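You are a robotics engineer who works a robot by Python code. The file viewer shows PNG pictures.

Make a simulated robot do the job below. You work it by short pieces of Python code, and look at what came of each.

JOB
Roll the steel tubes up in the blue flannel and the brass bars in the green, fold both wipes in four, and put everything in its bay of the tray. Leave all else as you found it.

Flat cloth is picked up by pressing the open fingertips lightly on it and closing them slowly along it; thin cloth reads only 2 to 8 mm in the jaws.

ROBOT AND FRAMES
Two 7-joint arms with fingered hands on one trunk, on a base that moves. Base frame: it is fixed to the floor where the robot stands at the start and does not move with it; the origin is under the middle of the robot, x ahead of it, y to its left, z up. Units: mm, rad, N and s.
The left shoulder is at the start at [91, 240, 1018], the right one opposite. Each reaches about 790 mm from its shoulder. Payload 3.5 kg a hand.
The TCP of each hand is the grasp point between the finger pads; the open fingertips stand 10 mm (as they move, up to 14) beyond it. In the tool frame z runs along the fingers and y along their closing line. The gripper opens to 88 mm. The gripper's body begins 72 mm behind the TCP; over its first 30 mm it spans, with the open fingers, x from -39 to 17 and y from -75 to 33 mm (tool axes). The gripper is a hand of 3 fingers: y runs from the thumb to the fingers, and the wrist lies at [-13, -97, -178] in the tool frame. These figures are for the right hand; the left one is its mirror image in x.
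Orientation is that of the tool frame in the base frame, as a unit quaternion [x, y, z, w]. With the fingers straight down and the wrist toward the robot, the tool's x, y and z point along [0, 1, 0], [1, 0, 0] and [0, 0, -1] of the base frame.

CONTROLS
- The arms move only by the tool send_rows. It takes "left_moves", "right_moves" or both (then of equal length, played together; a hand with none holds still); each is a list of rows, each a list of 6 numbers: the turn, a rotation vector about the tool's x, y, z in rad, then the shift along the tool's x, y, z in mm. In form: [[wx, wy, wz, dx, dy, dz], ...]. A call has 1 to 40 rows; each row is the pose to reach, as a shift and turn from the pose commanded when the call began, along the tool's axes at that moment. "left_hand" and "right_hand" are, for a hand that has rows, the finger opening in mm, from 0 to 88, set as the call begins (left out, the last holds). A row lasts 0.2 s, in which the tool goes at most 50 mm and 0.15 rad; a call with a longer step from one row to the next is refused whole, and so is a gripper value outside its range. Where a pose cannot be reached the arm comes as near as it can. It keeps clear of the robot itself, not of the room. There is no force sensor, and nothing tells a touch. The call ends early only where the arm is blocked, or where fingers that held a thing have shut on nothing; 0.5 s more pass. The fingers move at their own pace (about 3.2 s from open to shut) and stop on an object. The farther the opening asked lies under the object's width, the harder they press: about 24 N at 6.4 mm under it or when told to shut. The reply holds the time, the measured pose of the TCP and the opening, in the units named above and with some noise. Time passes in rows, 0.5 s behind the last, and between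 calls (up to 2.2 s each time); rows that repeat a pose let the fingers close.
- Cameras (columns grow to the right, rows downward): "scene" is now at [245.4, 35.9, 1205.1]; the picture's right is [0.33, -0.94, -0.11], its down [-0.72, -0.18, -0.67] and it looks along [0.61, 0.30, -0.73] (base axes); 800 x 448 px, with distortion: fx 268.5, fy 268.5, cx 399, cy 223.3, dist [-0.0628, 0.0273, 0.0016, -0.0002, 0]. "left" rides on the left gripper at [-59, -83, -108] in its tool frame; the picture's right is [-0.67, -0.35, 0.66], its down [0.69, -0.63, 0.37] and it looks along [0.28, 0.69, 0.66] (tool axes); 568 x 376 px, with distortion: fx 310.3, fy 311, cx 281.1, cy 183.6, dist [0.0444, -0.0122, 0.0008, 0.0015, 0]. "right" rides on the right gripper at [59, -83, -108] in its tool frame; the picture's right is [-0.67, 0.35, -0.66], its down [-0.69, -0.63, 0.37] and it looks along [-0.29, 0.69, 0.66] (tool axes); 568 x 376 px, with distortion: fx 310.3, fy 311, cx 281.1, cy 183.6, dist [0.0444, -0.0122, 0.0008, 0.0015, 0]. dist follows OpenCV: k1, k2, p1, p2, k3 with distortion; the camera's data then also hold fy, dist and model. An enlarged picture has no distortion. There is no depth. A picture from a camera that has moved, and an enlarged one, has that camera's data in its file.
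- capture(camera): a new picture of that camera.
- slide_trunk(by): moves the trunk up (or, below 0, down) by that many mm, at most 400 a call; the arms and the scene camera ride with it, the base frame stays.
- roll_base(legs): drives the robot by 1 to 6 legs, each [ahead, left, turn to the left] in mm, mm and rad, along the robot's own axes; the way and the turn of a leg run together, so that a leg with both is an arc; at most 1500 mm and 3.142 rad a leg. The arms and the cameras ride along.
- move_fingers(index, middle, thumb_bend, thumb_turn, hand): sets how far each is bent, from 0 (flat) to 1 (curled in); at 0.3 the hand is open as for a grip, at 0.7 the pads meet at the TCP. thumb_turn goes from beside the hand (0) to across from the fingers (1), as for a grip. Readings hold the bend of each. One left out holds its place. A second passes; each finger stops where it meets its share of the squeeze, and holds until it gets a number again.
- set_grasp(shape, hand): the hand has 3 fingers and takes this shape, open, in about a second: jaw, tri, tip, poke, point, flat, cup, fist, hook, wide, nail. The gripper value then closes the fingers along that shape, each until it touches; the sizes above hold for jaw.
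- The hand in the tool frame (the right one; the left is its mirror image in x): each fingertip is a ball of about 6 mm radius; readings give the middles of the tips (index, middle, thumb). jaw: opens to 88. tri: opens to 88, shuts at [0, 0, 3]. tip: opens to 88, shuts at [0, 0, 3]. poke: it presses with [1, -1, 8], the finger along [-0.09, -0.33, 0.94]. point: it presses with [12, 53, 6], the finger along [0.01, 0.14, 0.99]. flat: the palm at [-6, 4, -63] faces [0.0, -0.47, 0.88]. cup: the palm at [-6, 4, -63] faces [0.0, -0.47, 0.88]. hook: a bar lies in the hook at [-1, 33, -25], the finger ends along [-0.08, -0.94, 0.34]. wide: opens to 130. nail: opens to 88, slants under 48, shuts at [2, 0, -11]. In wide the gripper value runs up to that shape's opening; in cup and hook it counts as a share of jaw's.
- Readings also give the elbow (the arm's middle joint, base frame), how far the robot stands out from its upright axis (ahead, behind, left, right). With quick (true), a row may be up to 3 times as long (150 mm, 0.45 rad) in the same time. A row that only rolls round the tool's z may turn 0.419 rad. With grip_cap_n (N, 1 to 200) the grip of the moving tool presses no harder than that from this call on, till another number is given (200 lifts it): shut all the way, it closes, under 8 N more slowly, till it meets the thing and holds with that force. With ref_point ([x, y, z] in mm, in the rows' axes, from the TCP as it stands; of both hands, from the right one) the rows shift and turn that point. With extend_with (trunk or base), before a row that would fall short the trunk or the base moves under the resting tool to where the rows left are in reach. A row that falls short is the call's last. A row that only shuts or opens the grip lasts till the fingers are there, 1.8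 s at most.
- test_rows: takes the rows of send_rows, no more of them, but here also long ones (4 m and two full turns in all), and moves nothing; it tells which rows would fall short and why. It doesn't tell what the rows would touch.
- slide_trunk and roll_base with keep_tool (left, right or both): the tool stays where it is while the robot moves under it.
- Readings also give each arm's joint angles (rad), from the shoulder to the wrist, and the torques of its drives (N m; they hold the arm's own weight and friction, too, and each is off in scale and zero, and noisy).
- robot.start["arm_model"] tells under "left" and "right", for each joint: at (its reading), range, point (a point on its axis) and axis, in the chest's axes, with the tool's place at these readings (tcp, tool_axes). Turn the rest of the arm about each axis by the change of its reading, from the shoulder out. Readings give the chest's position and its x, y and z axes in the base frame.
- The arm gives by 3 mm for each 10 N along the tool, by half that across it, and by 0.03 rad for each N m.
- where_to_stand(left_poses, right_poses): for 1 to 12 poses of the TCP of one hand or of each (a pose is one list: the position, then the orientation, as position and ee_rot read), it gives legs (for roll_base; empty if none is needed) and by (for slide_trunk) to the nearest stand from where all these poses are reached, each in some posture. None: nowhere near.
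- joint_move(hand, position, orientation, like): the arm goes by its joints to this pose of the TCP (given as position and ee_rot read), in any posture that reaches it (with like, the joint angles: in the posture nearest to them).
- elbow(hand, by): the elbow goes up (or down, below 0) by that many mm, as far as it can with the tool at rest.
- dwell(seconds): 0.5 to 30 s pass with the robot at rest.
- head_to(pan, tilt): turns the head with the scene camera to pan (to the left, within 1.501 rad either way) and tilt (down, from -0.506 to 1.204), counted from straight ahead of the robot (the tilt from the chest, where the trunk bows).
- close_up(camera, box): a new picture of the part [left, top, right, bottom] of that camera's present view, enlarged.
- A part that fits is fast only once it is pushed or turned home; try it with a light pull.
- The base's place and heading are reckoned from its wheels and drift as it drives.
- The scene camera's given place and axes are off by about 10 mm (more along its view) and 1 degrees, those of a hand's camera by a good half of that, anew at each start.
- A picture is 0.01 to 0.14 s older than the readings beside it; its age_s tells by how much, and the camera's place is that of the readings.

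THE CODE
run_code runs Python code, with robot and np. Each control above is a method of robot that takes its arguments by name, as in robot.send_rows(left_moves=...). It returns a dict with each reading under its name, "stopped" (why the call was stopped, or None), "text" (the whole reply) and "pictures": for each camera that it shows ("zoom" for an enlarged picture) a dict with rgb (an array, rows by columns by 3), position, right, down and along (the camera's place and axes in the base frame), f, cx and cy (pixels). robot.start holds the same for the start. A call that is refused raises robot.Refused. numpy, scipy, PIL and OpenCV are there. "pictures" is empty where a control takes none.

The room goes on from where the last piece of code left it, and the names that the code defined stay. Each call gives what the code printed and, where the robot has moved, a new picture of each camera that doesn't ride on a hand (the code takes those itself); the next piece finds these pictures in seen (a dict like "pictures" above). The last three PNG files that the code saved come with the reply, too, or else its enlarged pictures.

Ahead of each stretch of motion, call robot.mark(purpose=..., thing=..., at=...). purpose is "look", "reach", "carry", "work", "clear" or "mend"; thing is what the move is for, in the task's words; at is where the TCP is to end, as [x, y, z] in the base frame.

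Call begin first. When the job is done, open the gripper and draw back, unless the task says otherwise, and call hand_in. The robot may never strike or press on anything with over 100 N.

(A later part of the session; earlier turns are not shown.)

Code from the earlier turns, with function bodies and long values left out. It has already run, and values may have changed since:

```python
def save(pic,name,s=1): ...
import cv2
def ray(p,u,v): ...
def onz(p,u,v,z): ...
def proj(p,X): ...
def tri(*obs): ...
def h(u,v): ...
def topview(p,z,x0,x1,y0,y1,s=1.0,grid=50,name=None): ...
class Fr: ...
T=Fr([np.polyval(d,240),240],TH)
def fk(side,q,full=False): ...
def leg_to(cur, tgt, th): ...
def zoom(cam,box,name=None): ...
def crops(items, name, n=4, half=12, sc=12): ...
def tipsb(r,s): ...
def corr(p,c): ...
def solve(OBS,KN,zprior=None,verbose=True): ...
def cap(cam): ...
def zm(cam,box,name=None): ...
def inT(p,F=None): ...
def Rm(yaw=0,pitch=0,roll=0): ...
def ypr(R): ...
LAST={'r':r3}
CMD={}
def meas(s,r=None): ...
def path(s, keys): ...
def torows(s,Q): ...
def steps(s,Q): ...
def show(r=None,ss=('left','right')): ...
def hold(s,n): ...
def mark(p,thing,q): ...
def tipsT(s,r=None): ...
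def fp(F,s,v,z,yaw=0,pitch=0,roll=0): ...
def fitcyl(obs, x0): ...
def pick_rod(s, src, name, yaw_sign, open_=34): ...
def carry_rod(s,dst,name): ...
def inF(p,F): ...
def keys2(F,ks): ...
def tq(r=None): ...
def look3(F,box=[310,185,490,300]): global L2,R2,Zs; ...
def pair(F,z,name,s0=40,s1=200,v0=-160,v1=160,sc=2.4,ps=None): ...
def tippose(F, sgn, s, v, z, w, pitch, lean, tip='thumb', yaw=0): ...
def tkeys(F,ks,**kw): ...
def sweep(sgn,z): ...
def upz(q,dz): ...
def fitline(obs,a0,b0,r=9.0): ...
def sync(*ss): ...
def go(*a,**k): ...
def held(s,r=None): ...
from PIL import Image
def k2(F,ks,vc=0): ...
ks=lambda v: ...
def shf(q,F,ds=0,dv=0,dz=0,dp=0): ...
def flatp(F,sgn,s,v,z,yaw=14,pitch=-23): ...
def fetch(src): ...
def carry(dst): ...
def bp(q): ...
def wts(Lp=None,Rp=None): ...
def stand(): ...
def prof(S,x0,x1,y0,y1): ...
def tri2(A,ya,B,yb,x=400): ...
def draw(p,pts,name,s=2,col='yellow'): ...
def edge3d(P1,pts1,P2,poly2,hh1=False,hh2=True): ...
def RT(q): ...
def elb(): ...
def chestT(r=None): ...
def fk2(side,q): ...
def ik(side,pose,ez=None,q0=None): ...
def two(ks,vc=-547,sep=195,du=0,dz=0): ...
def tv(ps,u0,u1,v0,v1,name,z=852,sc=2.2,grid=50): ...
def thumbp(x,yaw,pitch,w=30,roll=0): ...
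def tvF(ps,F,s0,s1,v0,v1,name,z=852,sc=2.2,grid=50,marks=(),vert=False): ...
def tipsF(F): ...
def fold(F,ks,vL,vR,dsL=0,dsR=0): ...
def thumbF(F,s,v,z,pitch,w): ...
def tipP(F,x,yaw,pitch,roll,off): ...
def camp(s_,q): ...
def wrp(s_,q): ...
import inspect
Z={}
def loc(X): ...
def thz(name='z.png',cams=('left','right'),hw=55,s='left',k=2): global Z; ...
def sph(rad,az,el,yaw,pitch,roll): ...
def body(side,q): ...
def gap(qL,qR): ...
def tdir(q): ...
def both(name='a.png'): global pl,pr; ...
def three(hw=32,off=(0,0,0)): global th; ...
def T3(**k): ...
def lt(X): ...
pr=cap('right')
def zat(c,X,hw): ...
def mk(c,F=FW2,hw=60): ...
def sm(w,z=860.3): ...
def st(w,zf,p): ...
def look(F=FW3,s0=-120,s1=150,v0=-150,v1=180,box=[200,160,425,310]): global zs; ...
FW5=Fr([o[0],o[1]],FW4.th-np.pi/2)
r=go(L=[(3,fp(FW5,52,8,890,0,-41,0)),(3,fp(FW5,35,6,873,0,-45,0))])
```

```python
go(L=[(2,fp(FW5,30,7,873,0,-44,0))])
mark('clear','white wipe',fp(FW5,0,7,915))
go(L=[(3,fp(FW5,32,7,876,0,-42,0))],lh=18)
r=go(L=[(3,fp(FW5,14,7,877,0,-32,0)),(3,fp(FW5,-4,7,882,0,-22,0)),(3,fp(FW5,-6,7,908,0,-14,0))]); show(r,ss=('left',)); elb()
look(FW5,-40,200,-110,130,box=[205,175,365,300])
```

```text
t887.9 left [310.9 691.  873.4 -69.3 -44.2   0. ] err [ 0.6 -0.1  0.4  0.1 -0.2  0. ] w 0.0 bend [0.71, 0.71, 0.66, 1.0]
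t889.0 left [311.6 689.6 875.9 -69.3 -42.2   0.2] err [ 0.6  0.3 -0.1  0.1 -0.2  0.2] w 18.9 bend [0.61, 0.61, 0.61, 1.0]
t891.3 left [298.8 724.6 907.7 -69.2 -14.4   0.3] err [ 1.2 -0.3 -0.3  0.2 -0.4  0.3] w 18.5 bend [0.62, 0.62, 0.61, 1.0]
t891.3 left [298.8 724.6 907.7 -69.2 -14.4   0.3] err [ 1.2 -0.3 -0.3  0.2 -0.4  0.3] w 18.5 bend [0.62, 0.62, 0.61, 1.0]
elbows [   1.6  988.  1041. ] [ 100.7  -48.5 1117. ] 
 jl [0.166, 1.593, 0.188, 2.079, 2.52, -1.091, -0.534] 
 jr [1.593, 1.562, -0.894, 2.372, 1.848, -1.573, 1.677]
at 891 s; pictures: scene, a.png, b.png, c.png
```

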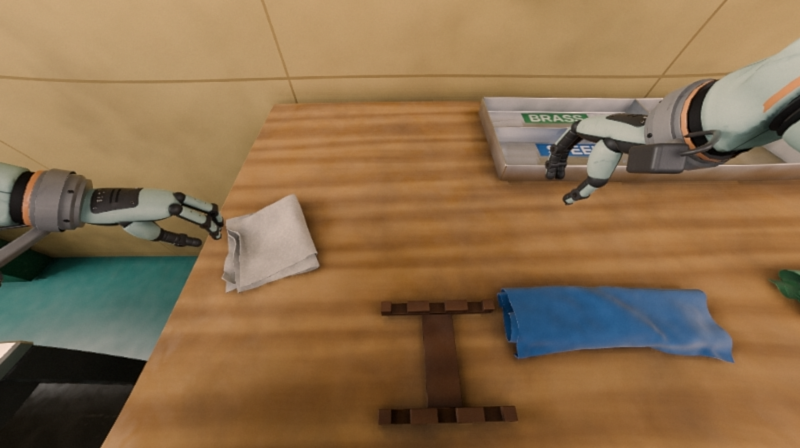

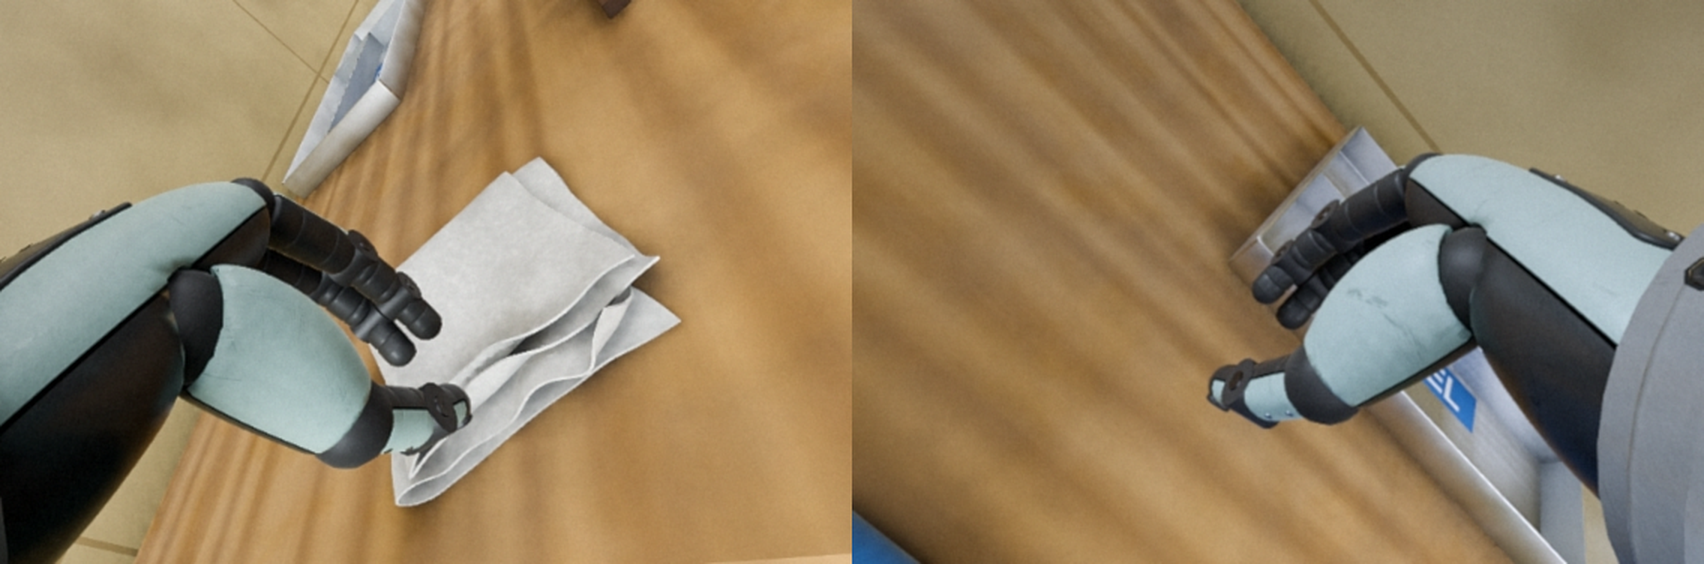

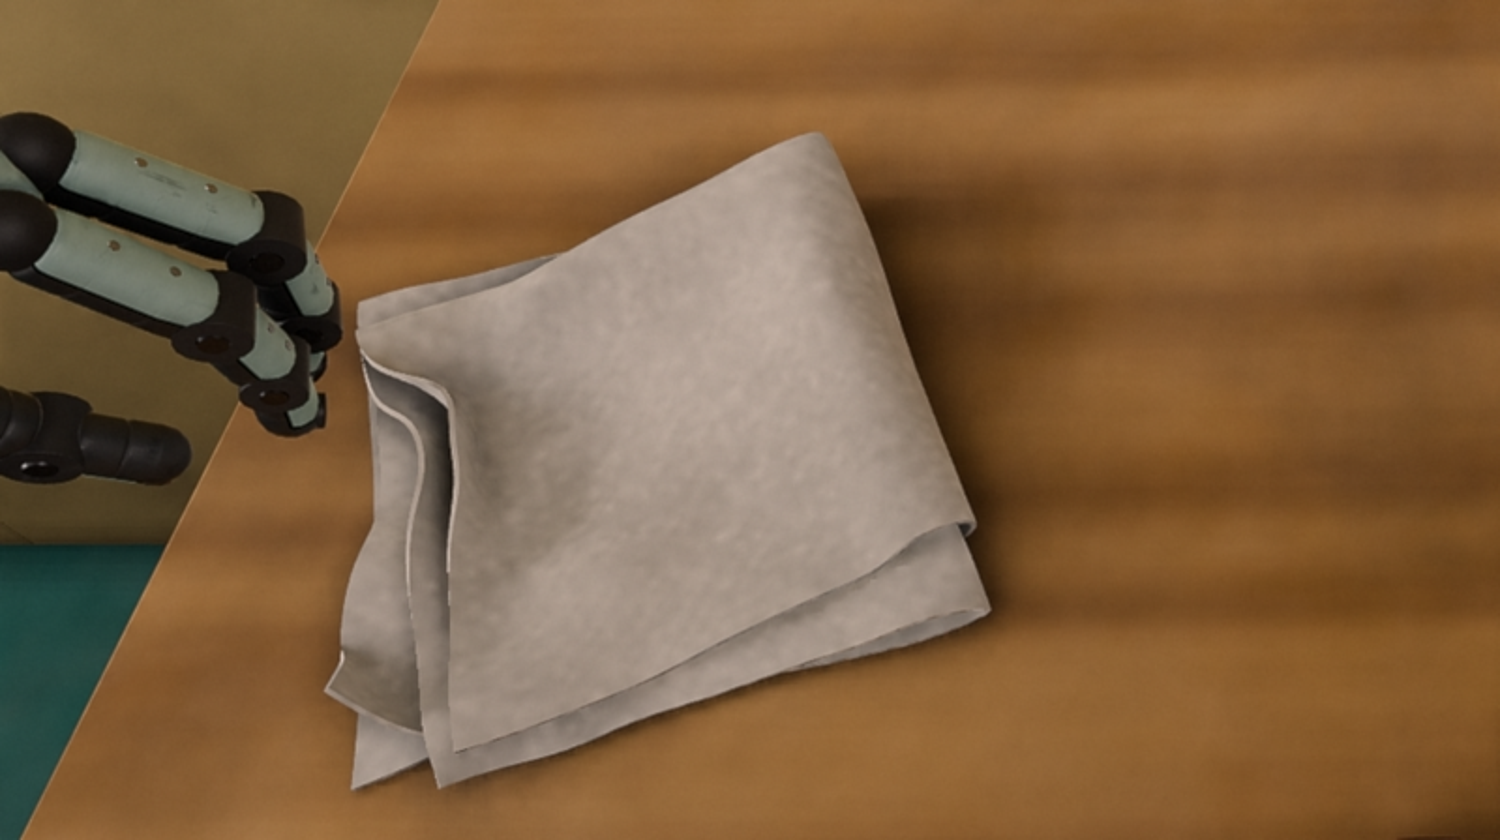

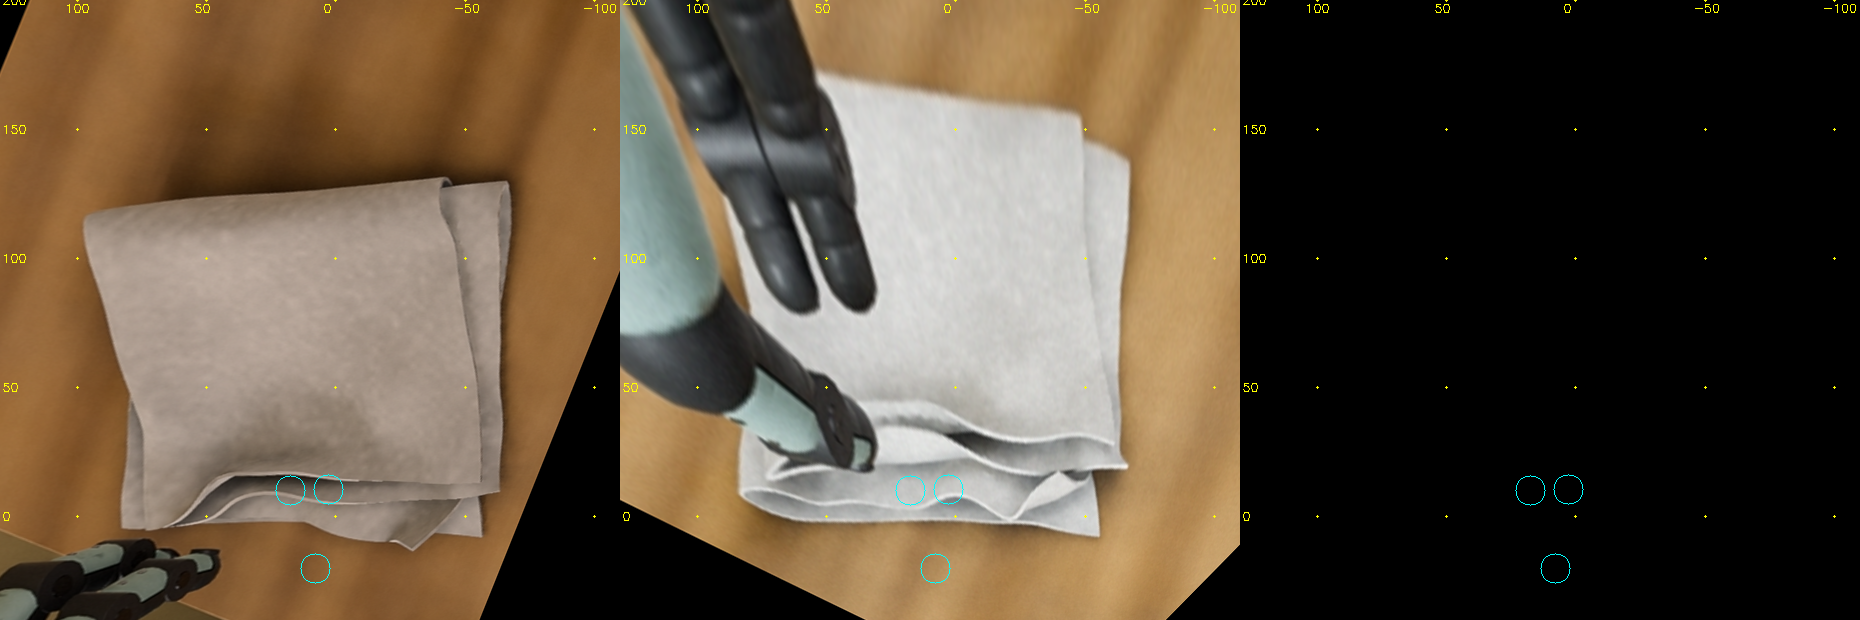

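```python
pk=fp(FW5,114,11,859,5,2,0); print(pk)
mark('reach','white wipe',pk)
r=go(L=[(4,fp(FW5,60,9,922,3,-4,0)),(4,upz(pk,36))],lh=30); show(r,ss=('left',)); elb()
look(FW5,-40,200,-110,130,box=[205,175,365,300]); mk('left')
```

```text
[343.5 613.9 859.  -64.4   2.    0. ]
t893.4 left [344.2 613.5 895.3 -64.4   1.9   0.1] err [ 0.7 -0.4  0.3 -0.  -0.1  0.1] w 30.0 bend [0.56, 0.56, 0.55, 1.0]
t893.4 left [344.2 613.5 895.3 -64.4   1.9   0.1] err [ 0.7 -0.4  0.3 -0.  -0.1  0.1] w 30.0 bend [0.56, 0.56, 0.55, 1.0]
elbows [ 148.   930.8 1024. ] [ 100.4  -49.5 1118. ] 
 jl [1.187, 1.309, -0.677, 2.1, 2.016, -1.356, 0.305] 
 jr [1.595, 1.564, -0.892, 2.374, 1.848, -1.573, 1.679]
at 893 s; pictures: scene, b.png, c.png, z_left.png
```

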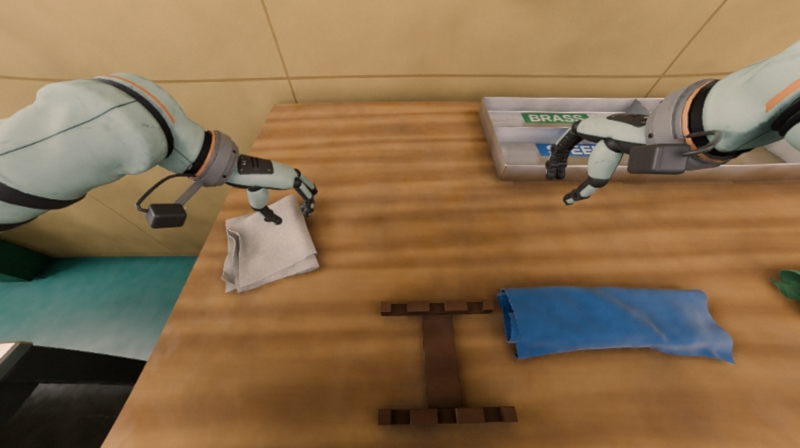

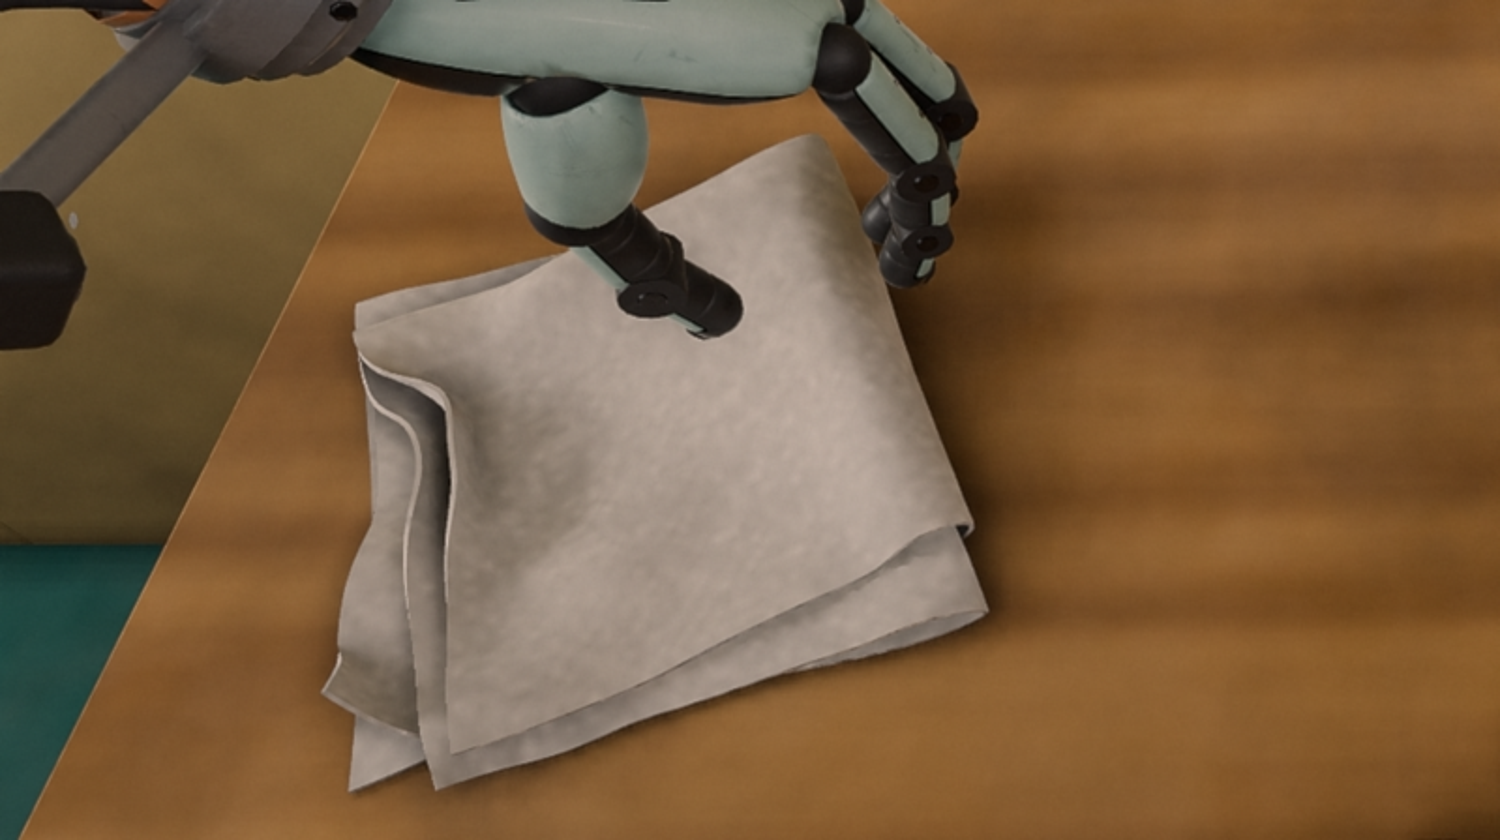

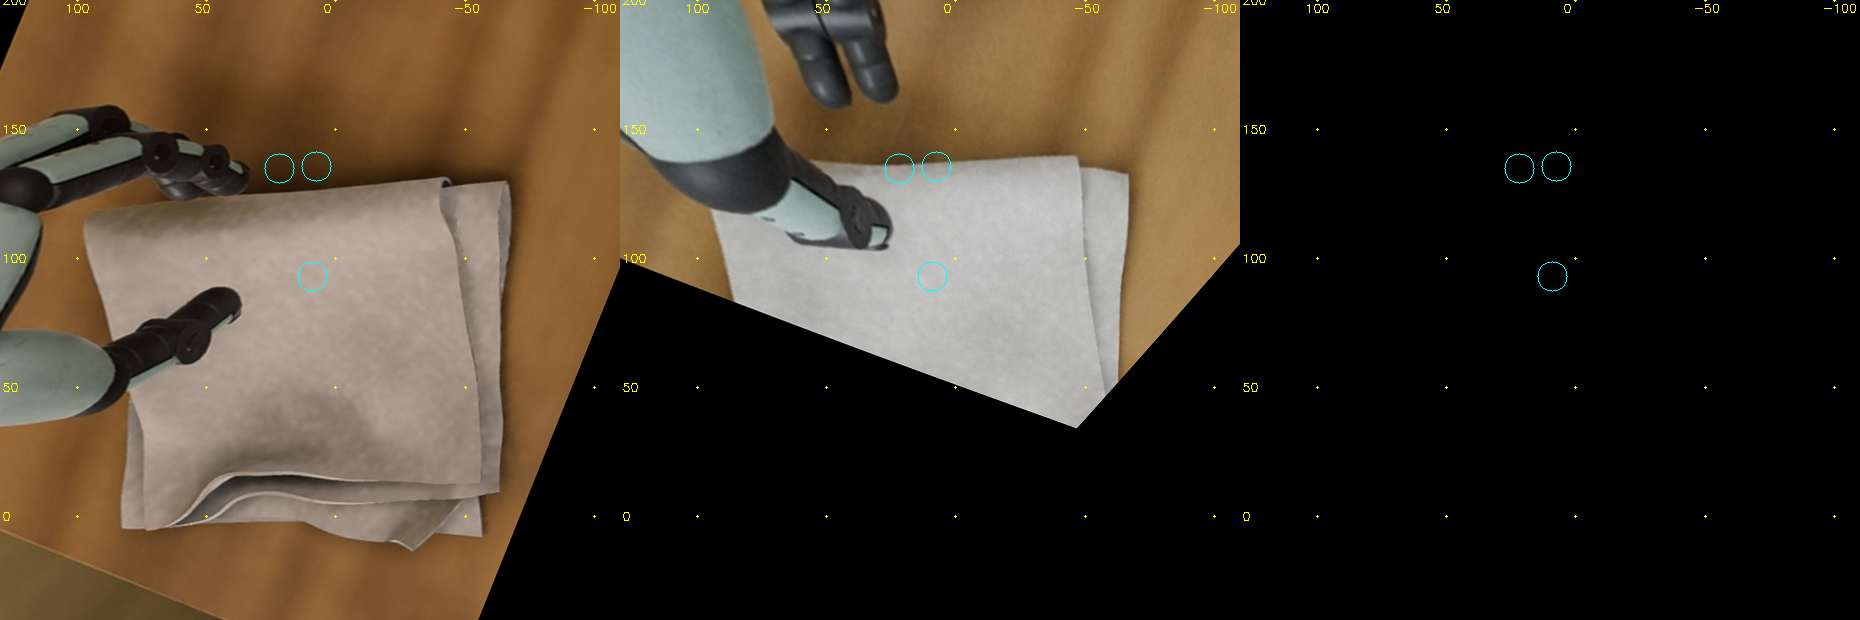

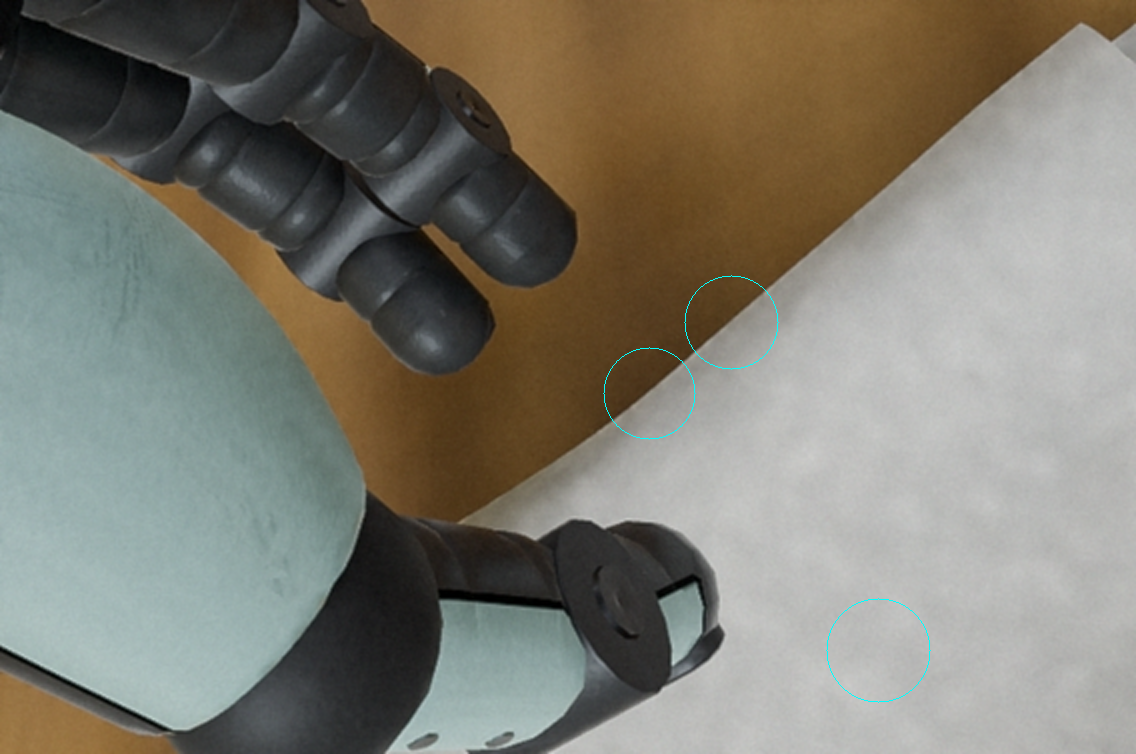

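```python
pk=fp(FW5,117.5,11,859,5,2,0); pk2=shf(pk,FW5,-7,-0.6,0,0)
go(L=[(5,pk)]); print(tipsF(FW5)[:3])
r=go(L=[(5,pk2),(2,pk2)],lh=0,grip_cap_n=10); print(held('left'),r['left_fingertips'])
zat('left',np.mean(tipsT('left'),0),70); zat('scene',FW5.b([80,10,860]),110)
```

```text
t894.9 left [345.5 610.6 861.  -64.4   2.1   0.1] err [ 0.7 -0.1  2.  -0.   0.1  0.1] w 30.3 bend [0.56, 0.56, 0.55, 1.0]
[array([138.8,   7.7, 856.7]), array([137.9,  22. , 856.9]), array([ 96. ,   9.3, 860.2])]
t897.8 left [343.2 616.  862.  -64.3   2.    0.2] err [ 1.5 -1.   3.   0.1  0.   0.2] w 0.0 bend [0.71, 0.71, 0.64, 1.0]
15.4 [[-7.3, -2.0, 1.8], [7.5, 1.5, 5.6], [-0.1, -15.7, 3.6]]
at 898 s; pictures: scene, z_left.png, z_scene.png
```

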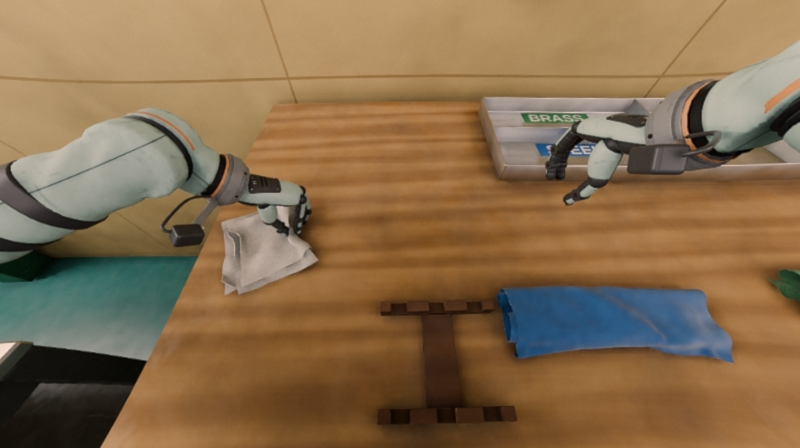

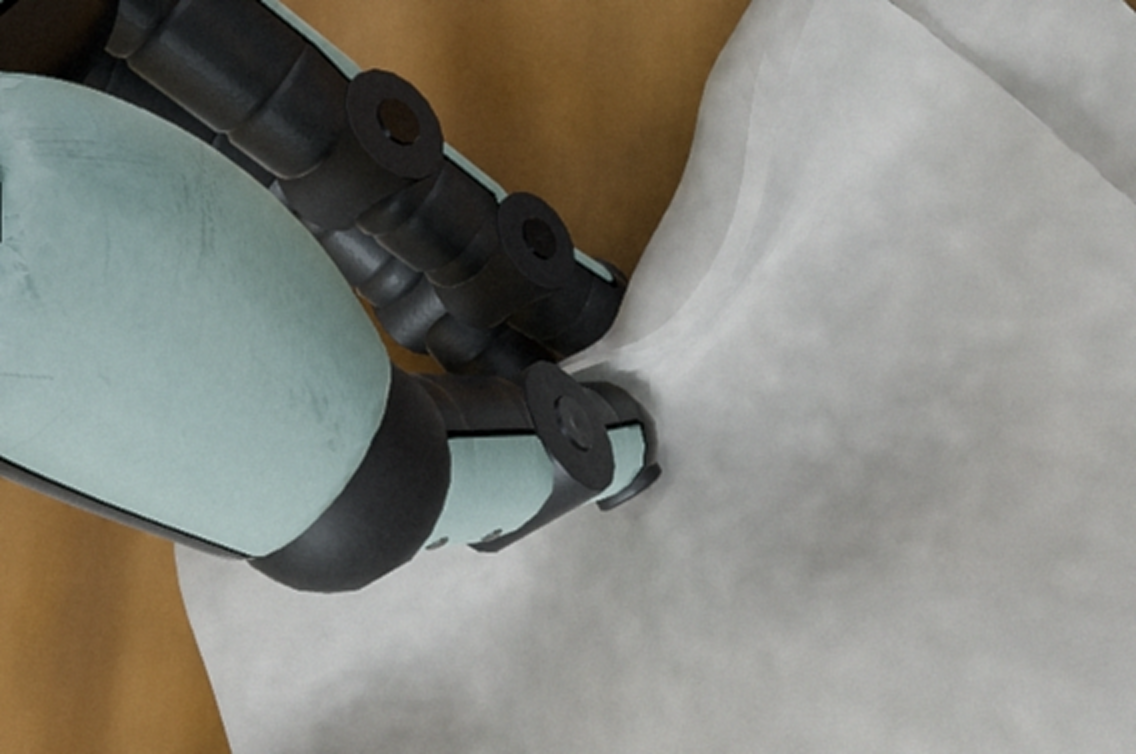

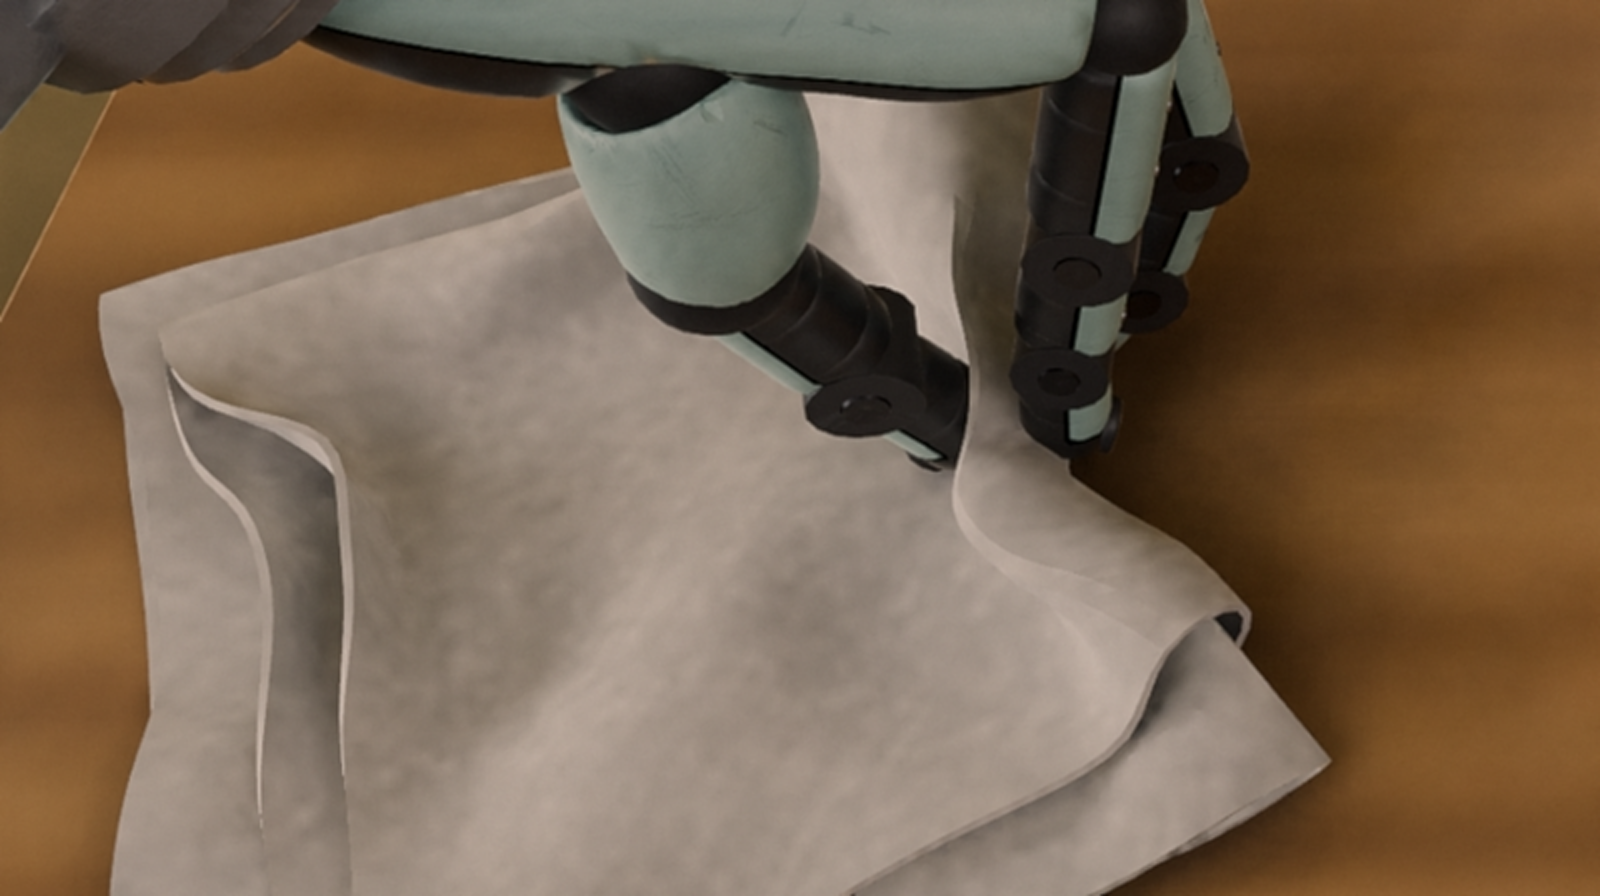

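```python
mark('carry','white wipe',[620,-200,870])
c1=fp(FW5,106,10,885,5,2,0); c2=fp(FW5,85,10,950,12,0,0); c3=np.array([375,630,1040,-30,0,0.])
print(ik('left',c3,1100)[:2])
r=go(L=[(3,c1),(4,c2),(7,c3)]); show(r,ss=('left',)); print(held('left')); elb()
both(); zat('scene',CMD['left'][:3]-[0,0,70],130)
```

```text
(array([ 1.6,  1.4, -0.7,  2. ,  2.1, -1.7,  1.1]), array([ 162.8,  914.2, 1100. ]))
t901.7 left [ 375.   630.8 1039.8  -30.     0.     0. ] err [-0.   0.8 -0.2  0.   0.   0. ] w 0.0 bend [0.71, 0.71, 0.64, 1.0]
t901.7 left [ 375.   630.8 1039.8  -30.     0.     0. ] err [-0.   0.8 -0.2  0.   0.   0. ] w 0.0 bend [0.71, 0.71, 0.64, 1.0]
13.4
elbows [ 154.5  918.3 1113. ] [ 100.4  -49.5 1118. ] 
 jl [1.651, 1.401, -0.773, 2.026, 2.084, -1.642, 1.07] 
 jr [1.593, 1.566, -0.892, 2.375, 1.848, -1.571, 1.677]
at 902 s; pictures: scene, a.png, z_scene.png
```

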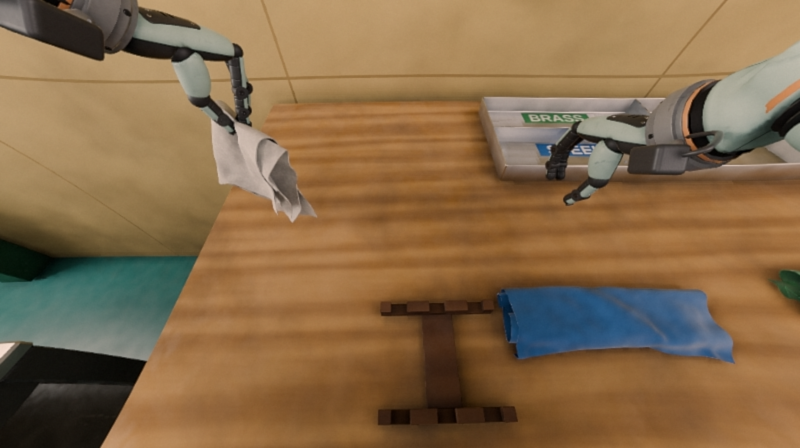

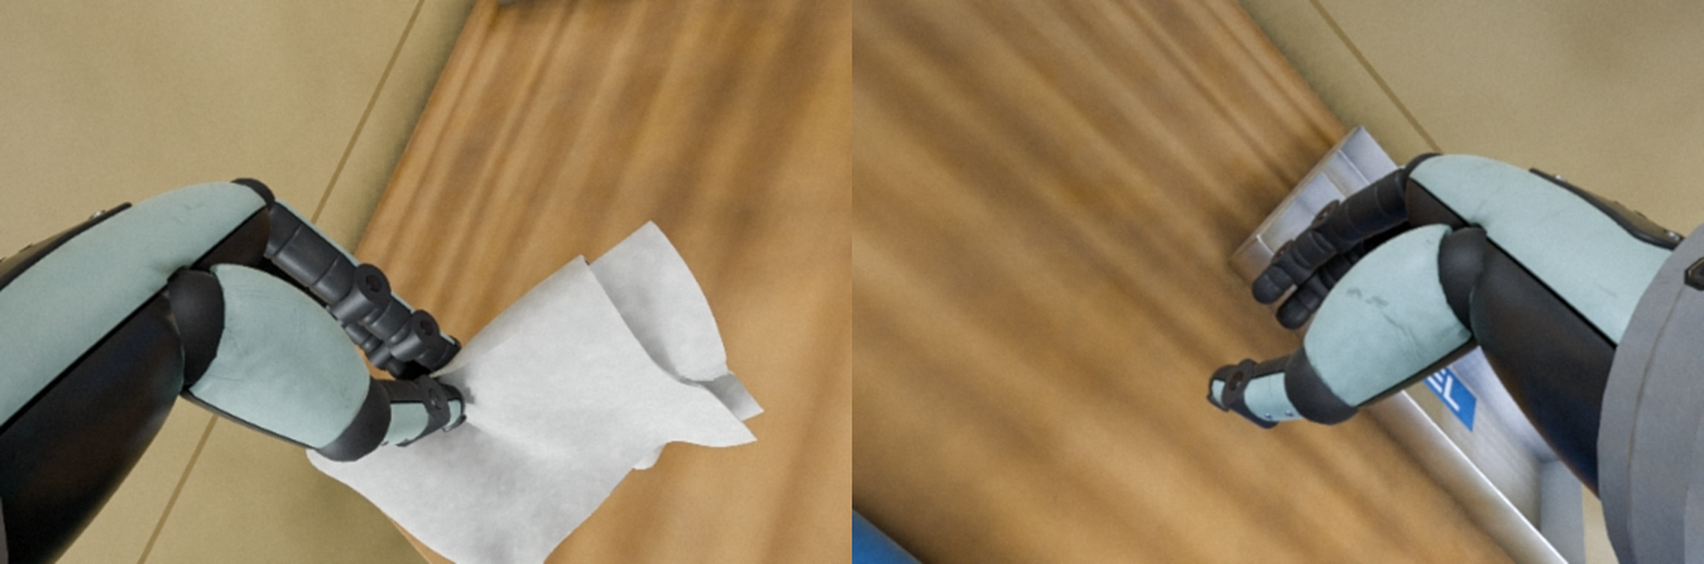

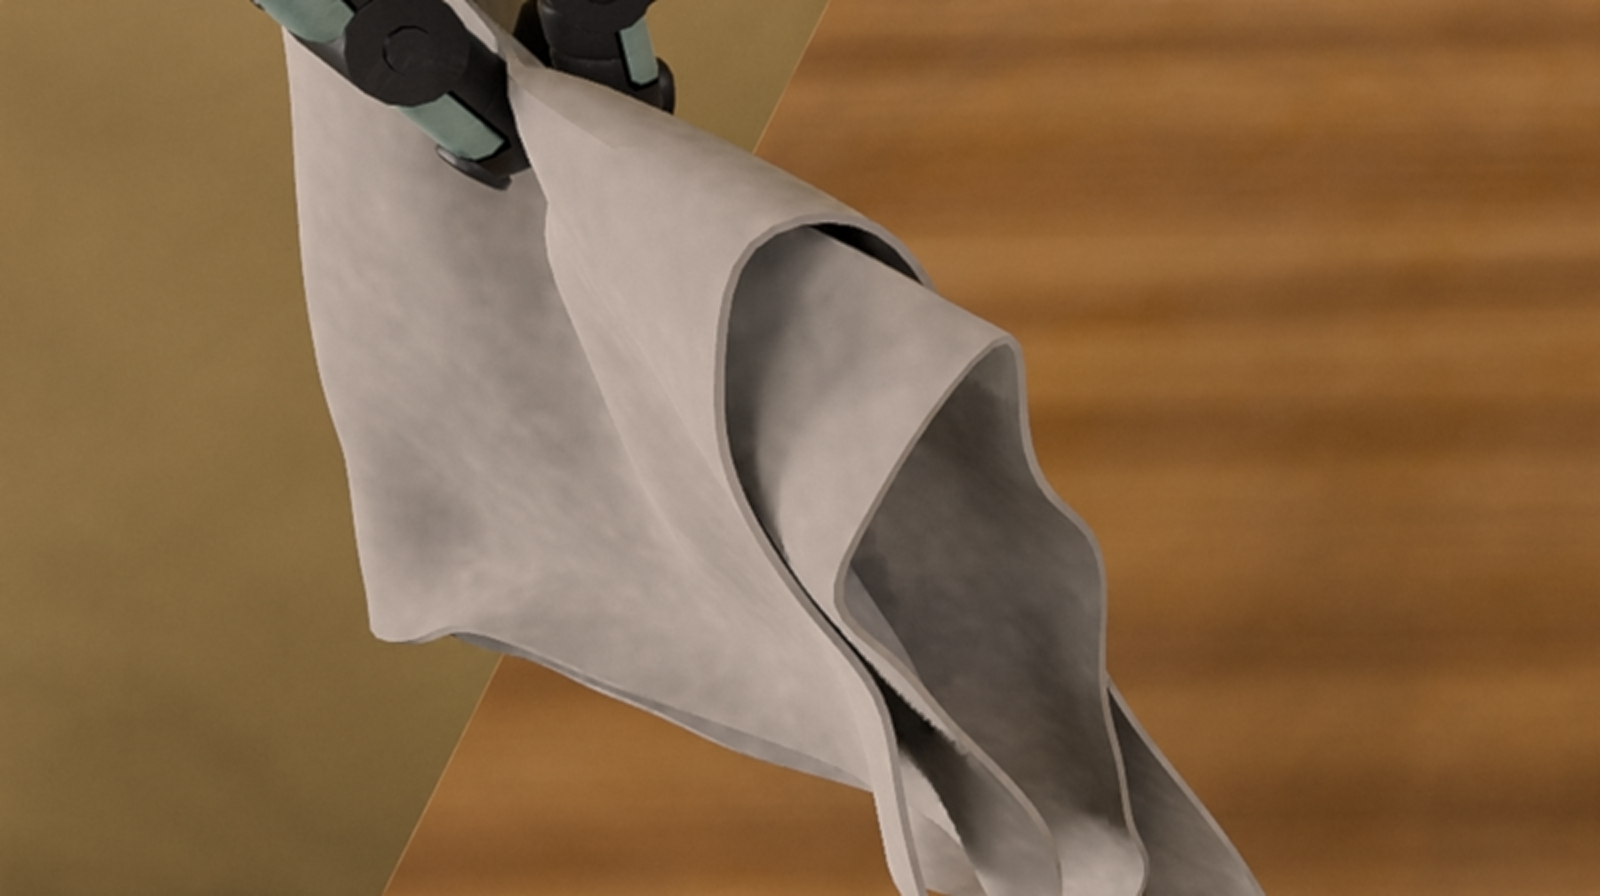

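```python
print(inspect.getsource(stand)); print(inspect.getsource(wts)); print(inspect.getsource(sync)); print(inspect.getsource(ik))
print(stand())
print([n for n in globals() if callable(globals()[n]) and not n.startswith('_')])
```

```text
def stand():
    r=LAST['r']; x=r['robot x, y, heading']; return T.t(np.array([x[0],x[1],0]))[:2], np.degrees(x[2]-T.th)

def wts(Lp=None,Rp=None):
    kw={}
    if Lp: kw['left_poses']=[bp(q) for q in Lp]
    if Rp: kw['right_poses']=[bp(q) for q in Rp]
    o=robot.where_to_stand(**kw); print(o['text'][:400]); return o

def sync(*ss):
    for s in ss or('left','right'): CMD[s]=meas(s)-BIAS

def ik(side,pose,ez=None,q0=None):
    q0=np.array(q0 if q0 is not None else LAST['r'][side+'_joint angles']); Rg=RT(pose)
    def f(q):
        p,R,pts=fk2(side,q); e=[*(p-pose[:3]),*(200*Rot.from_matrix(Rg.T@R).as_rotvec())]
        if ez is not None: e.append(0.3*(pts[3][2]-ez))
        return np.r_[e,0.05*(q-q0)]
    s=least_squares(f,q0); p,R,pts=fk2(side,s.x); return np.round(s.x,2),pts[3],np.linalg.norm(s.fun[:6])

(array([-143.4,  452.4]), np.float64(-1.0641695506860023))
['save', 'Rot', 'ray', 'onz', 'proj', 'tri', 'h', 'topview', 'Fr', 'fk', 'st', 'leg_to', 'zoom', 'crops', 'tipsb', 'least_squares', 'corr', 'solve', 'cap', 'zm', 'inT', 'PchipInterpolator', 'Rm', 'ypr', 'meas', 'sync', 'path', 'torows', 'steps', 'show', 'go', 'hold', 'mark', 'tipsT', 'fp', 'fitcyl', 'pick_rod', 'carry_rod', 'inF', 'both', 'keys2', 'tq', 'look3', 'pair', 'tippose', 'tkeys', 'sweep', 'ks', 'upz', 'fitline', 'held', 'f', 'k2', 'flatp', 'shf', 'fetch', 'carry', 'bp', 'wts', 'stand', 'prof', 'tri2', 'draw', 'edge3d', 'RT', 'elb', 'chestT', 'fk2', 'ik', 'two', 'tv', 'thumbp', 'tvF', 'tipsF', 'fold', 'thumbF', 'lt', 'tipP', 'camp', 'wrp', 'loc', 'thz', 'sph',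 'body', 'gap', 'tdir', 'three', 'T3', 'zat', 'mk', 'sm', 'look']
at 902 s; pictures: none, as the robot has not moved
```

```python
dv=np.array([-143.4+120,452.4+300,0,0,0,0])
for s,q in [('left',[630,-200,1000,0,-25,0]),('left',[503,-205,868,0,0,0]),('right',[630,-215,1000,20,-25,0]),('right',[505,-215,875,5,0,0]),('right',[286,-545,860,90,2,0])]:
    for ez in (1000,1060):
        j,e,err=ik(s,np.array(q,float)+dv,ez); print(s,q,j,(e-dv[:3]).round(0),round(err,1))
```

```text
left [630, -200, 1000, 0, -25, 0] [ 1.5  0.6 -0.7  1.4  0.9 -1.6  1.3] [ 289.    3. 1000.] 0.0
left [630, -200, 1000, 0, -25, 0] [ 1.7  0.8 -1.   1.4  1.  -1.4  1.5] [ 286.   27. 1060.] 0.0
left [503, -205, 868, 0, 0, 0] [ 1.5  0.8 -1.   1.7  1.4 -1.8  1.7] [ 270.   56. 1000.] 0.0
left [503, -205, 868, 0, 0, 0] [ 1.7  0.9 -1.3  1.7  1.4 -1.6  1.7] [ 272.   61. 1060.] 0.0
right [630, -215, 1000, 20, -25, 0] [ 1.7  0.  -0.3  0.9  0.6 -1.3  0.7] [ 276. -444. 1000.] 0.0
right [630, -215, 1000, 20, -25, 0] [ 1.9  0.3 -1.   0.9  1.  -1.1  1. ] [ 292. -491. 1060.] 0.0
right [505, -215, 875, 5, 0, 0] [ 1.7  0.2 -1.   1.2  1.3 -1.8  1.7] [ 288. -491. 1000.] 0.0
right [505, -215, 875, 5, 0, 0] [ 1.9  0.3 -1.3  1.2  1.4 -1.6  1.7] [ 293. -499. 1060.] 0.0
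right [286, -545, 860, 90, 2, 0] [ 0.7  1.4 -0.3  2.1  2.4 -1.5 -0.3] [  86. -825. 1000.] 0.0
right [286, -545, 860, 90, 2, 0] [ 1.   1.6 -0.7  2.2  2.4 -1.3 -0.5] [  85. -827. 1060.] 0.0
at 902 s; pictures: none, as the robot has not moved
```

```python
def drive(u,v,hd=0.):
    cur=LAST['r']['robot x, y, heading']; tg=T.b(np.array([u,v,0.]))
    r=robot.roll_base(legs=[leg_to(cur,tg,T.th+np.radians(hd))]); LAST['r']=r; sync(); print(r['stopped'],stand()); return r
mark('carry','white wipe',[400,-125,1040])
r=drive(-122,-300); show(r); elb(); print(held('left'))
ps=cap('scene'); tv([ps],150,720,-760,320,'c.png'); both()
```

```text
None (array([-123.3, -324.8]), np.float64(-0.31932441701593145))
t906.7 left [ 394.5 -136.9 1040.   -29.5    0.     0. ] err [0. 0. 0. 0. 0. 0.] w 0.0 bend [0.71, 0.71, 0.64, 1.0]
t906.7 right [ 342.5 -522.3  975.     5.5   -0.3    5. ] err [0. 0. 0. 0. 0. 0.] w 28.1 bend [0.58, 0.57, 0.58, 1.0]
elbows [ 172.6  149.9 1113. ] [ 123.9 -817.5 1118. ] 
 jl [1.653, 1.398, -0.775, 2.025, 2.084, -1.644, 1.072] 
 jr [1.593, 1.566, -0.892, 2.375, 1.848, -1.571, 1.677]
13.4
at 908 s; pictures: scene, a.png
```

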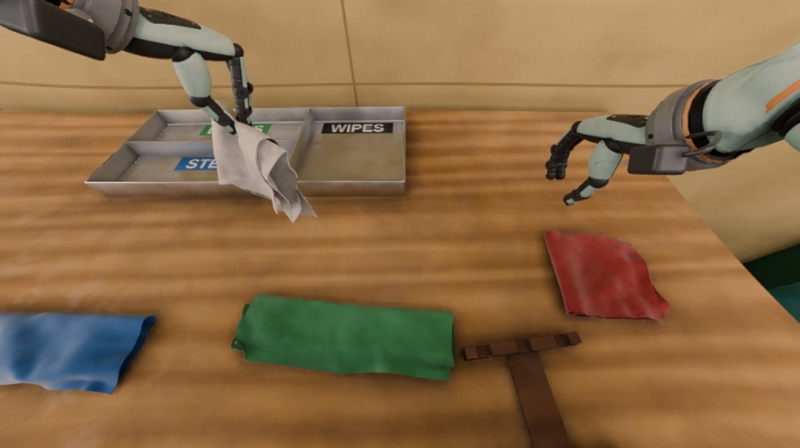

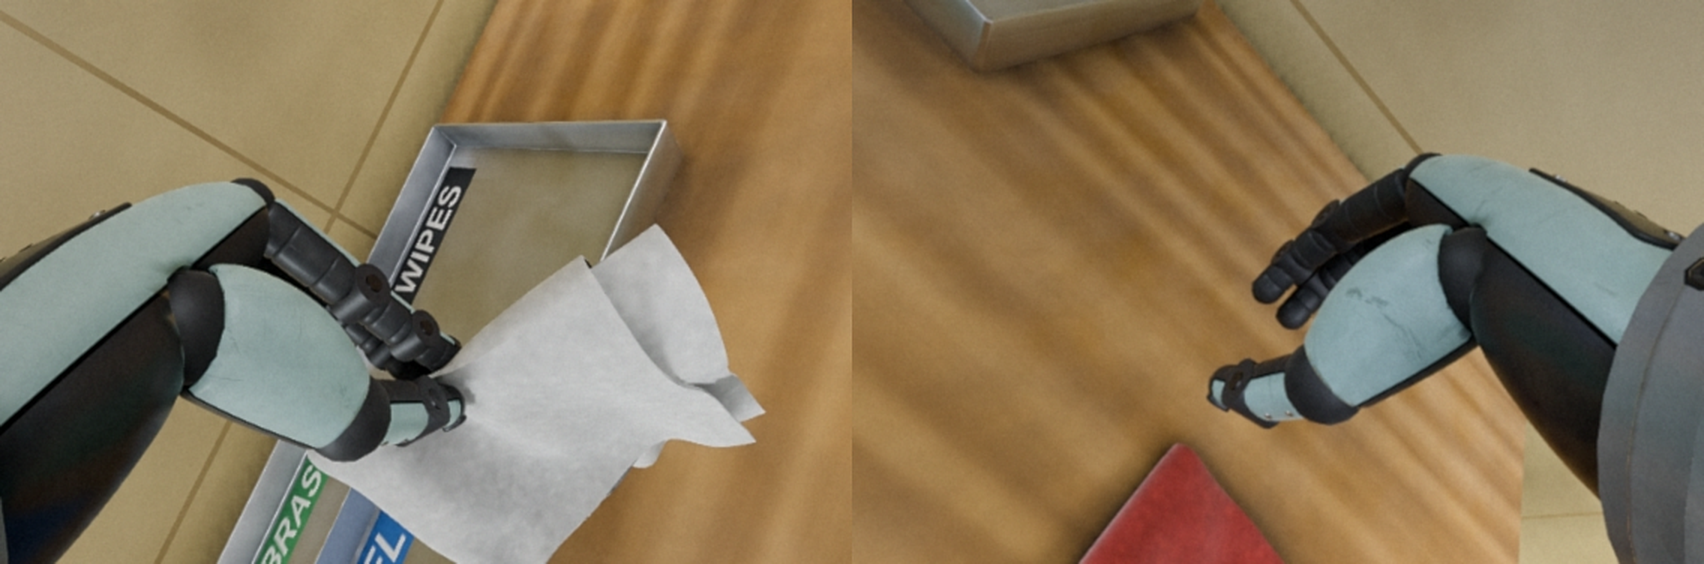

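```python
Z['scene']=zm('scene',[270,90,430,215]); Z['left']=zm('left',[230,60,480,226])
for c in ('scene','left'): Image.fromarray(cv2.resize(Z[c]['rgb'],None,fx=2,fy=2,interpolation=cv2.INTER_CUBIC)).save(f'z_{c}.png')
zr=zm('scene',[520,210,700,340]); FT=Fr([0,0],0)
tvF([zr,pr],FT,190,390,-720,-500,'c.png',sc=3.5,grid=20)
```

```text
at 908 s; pictures: z_scene.png, z_left.png, c.png
```

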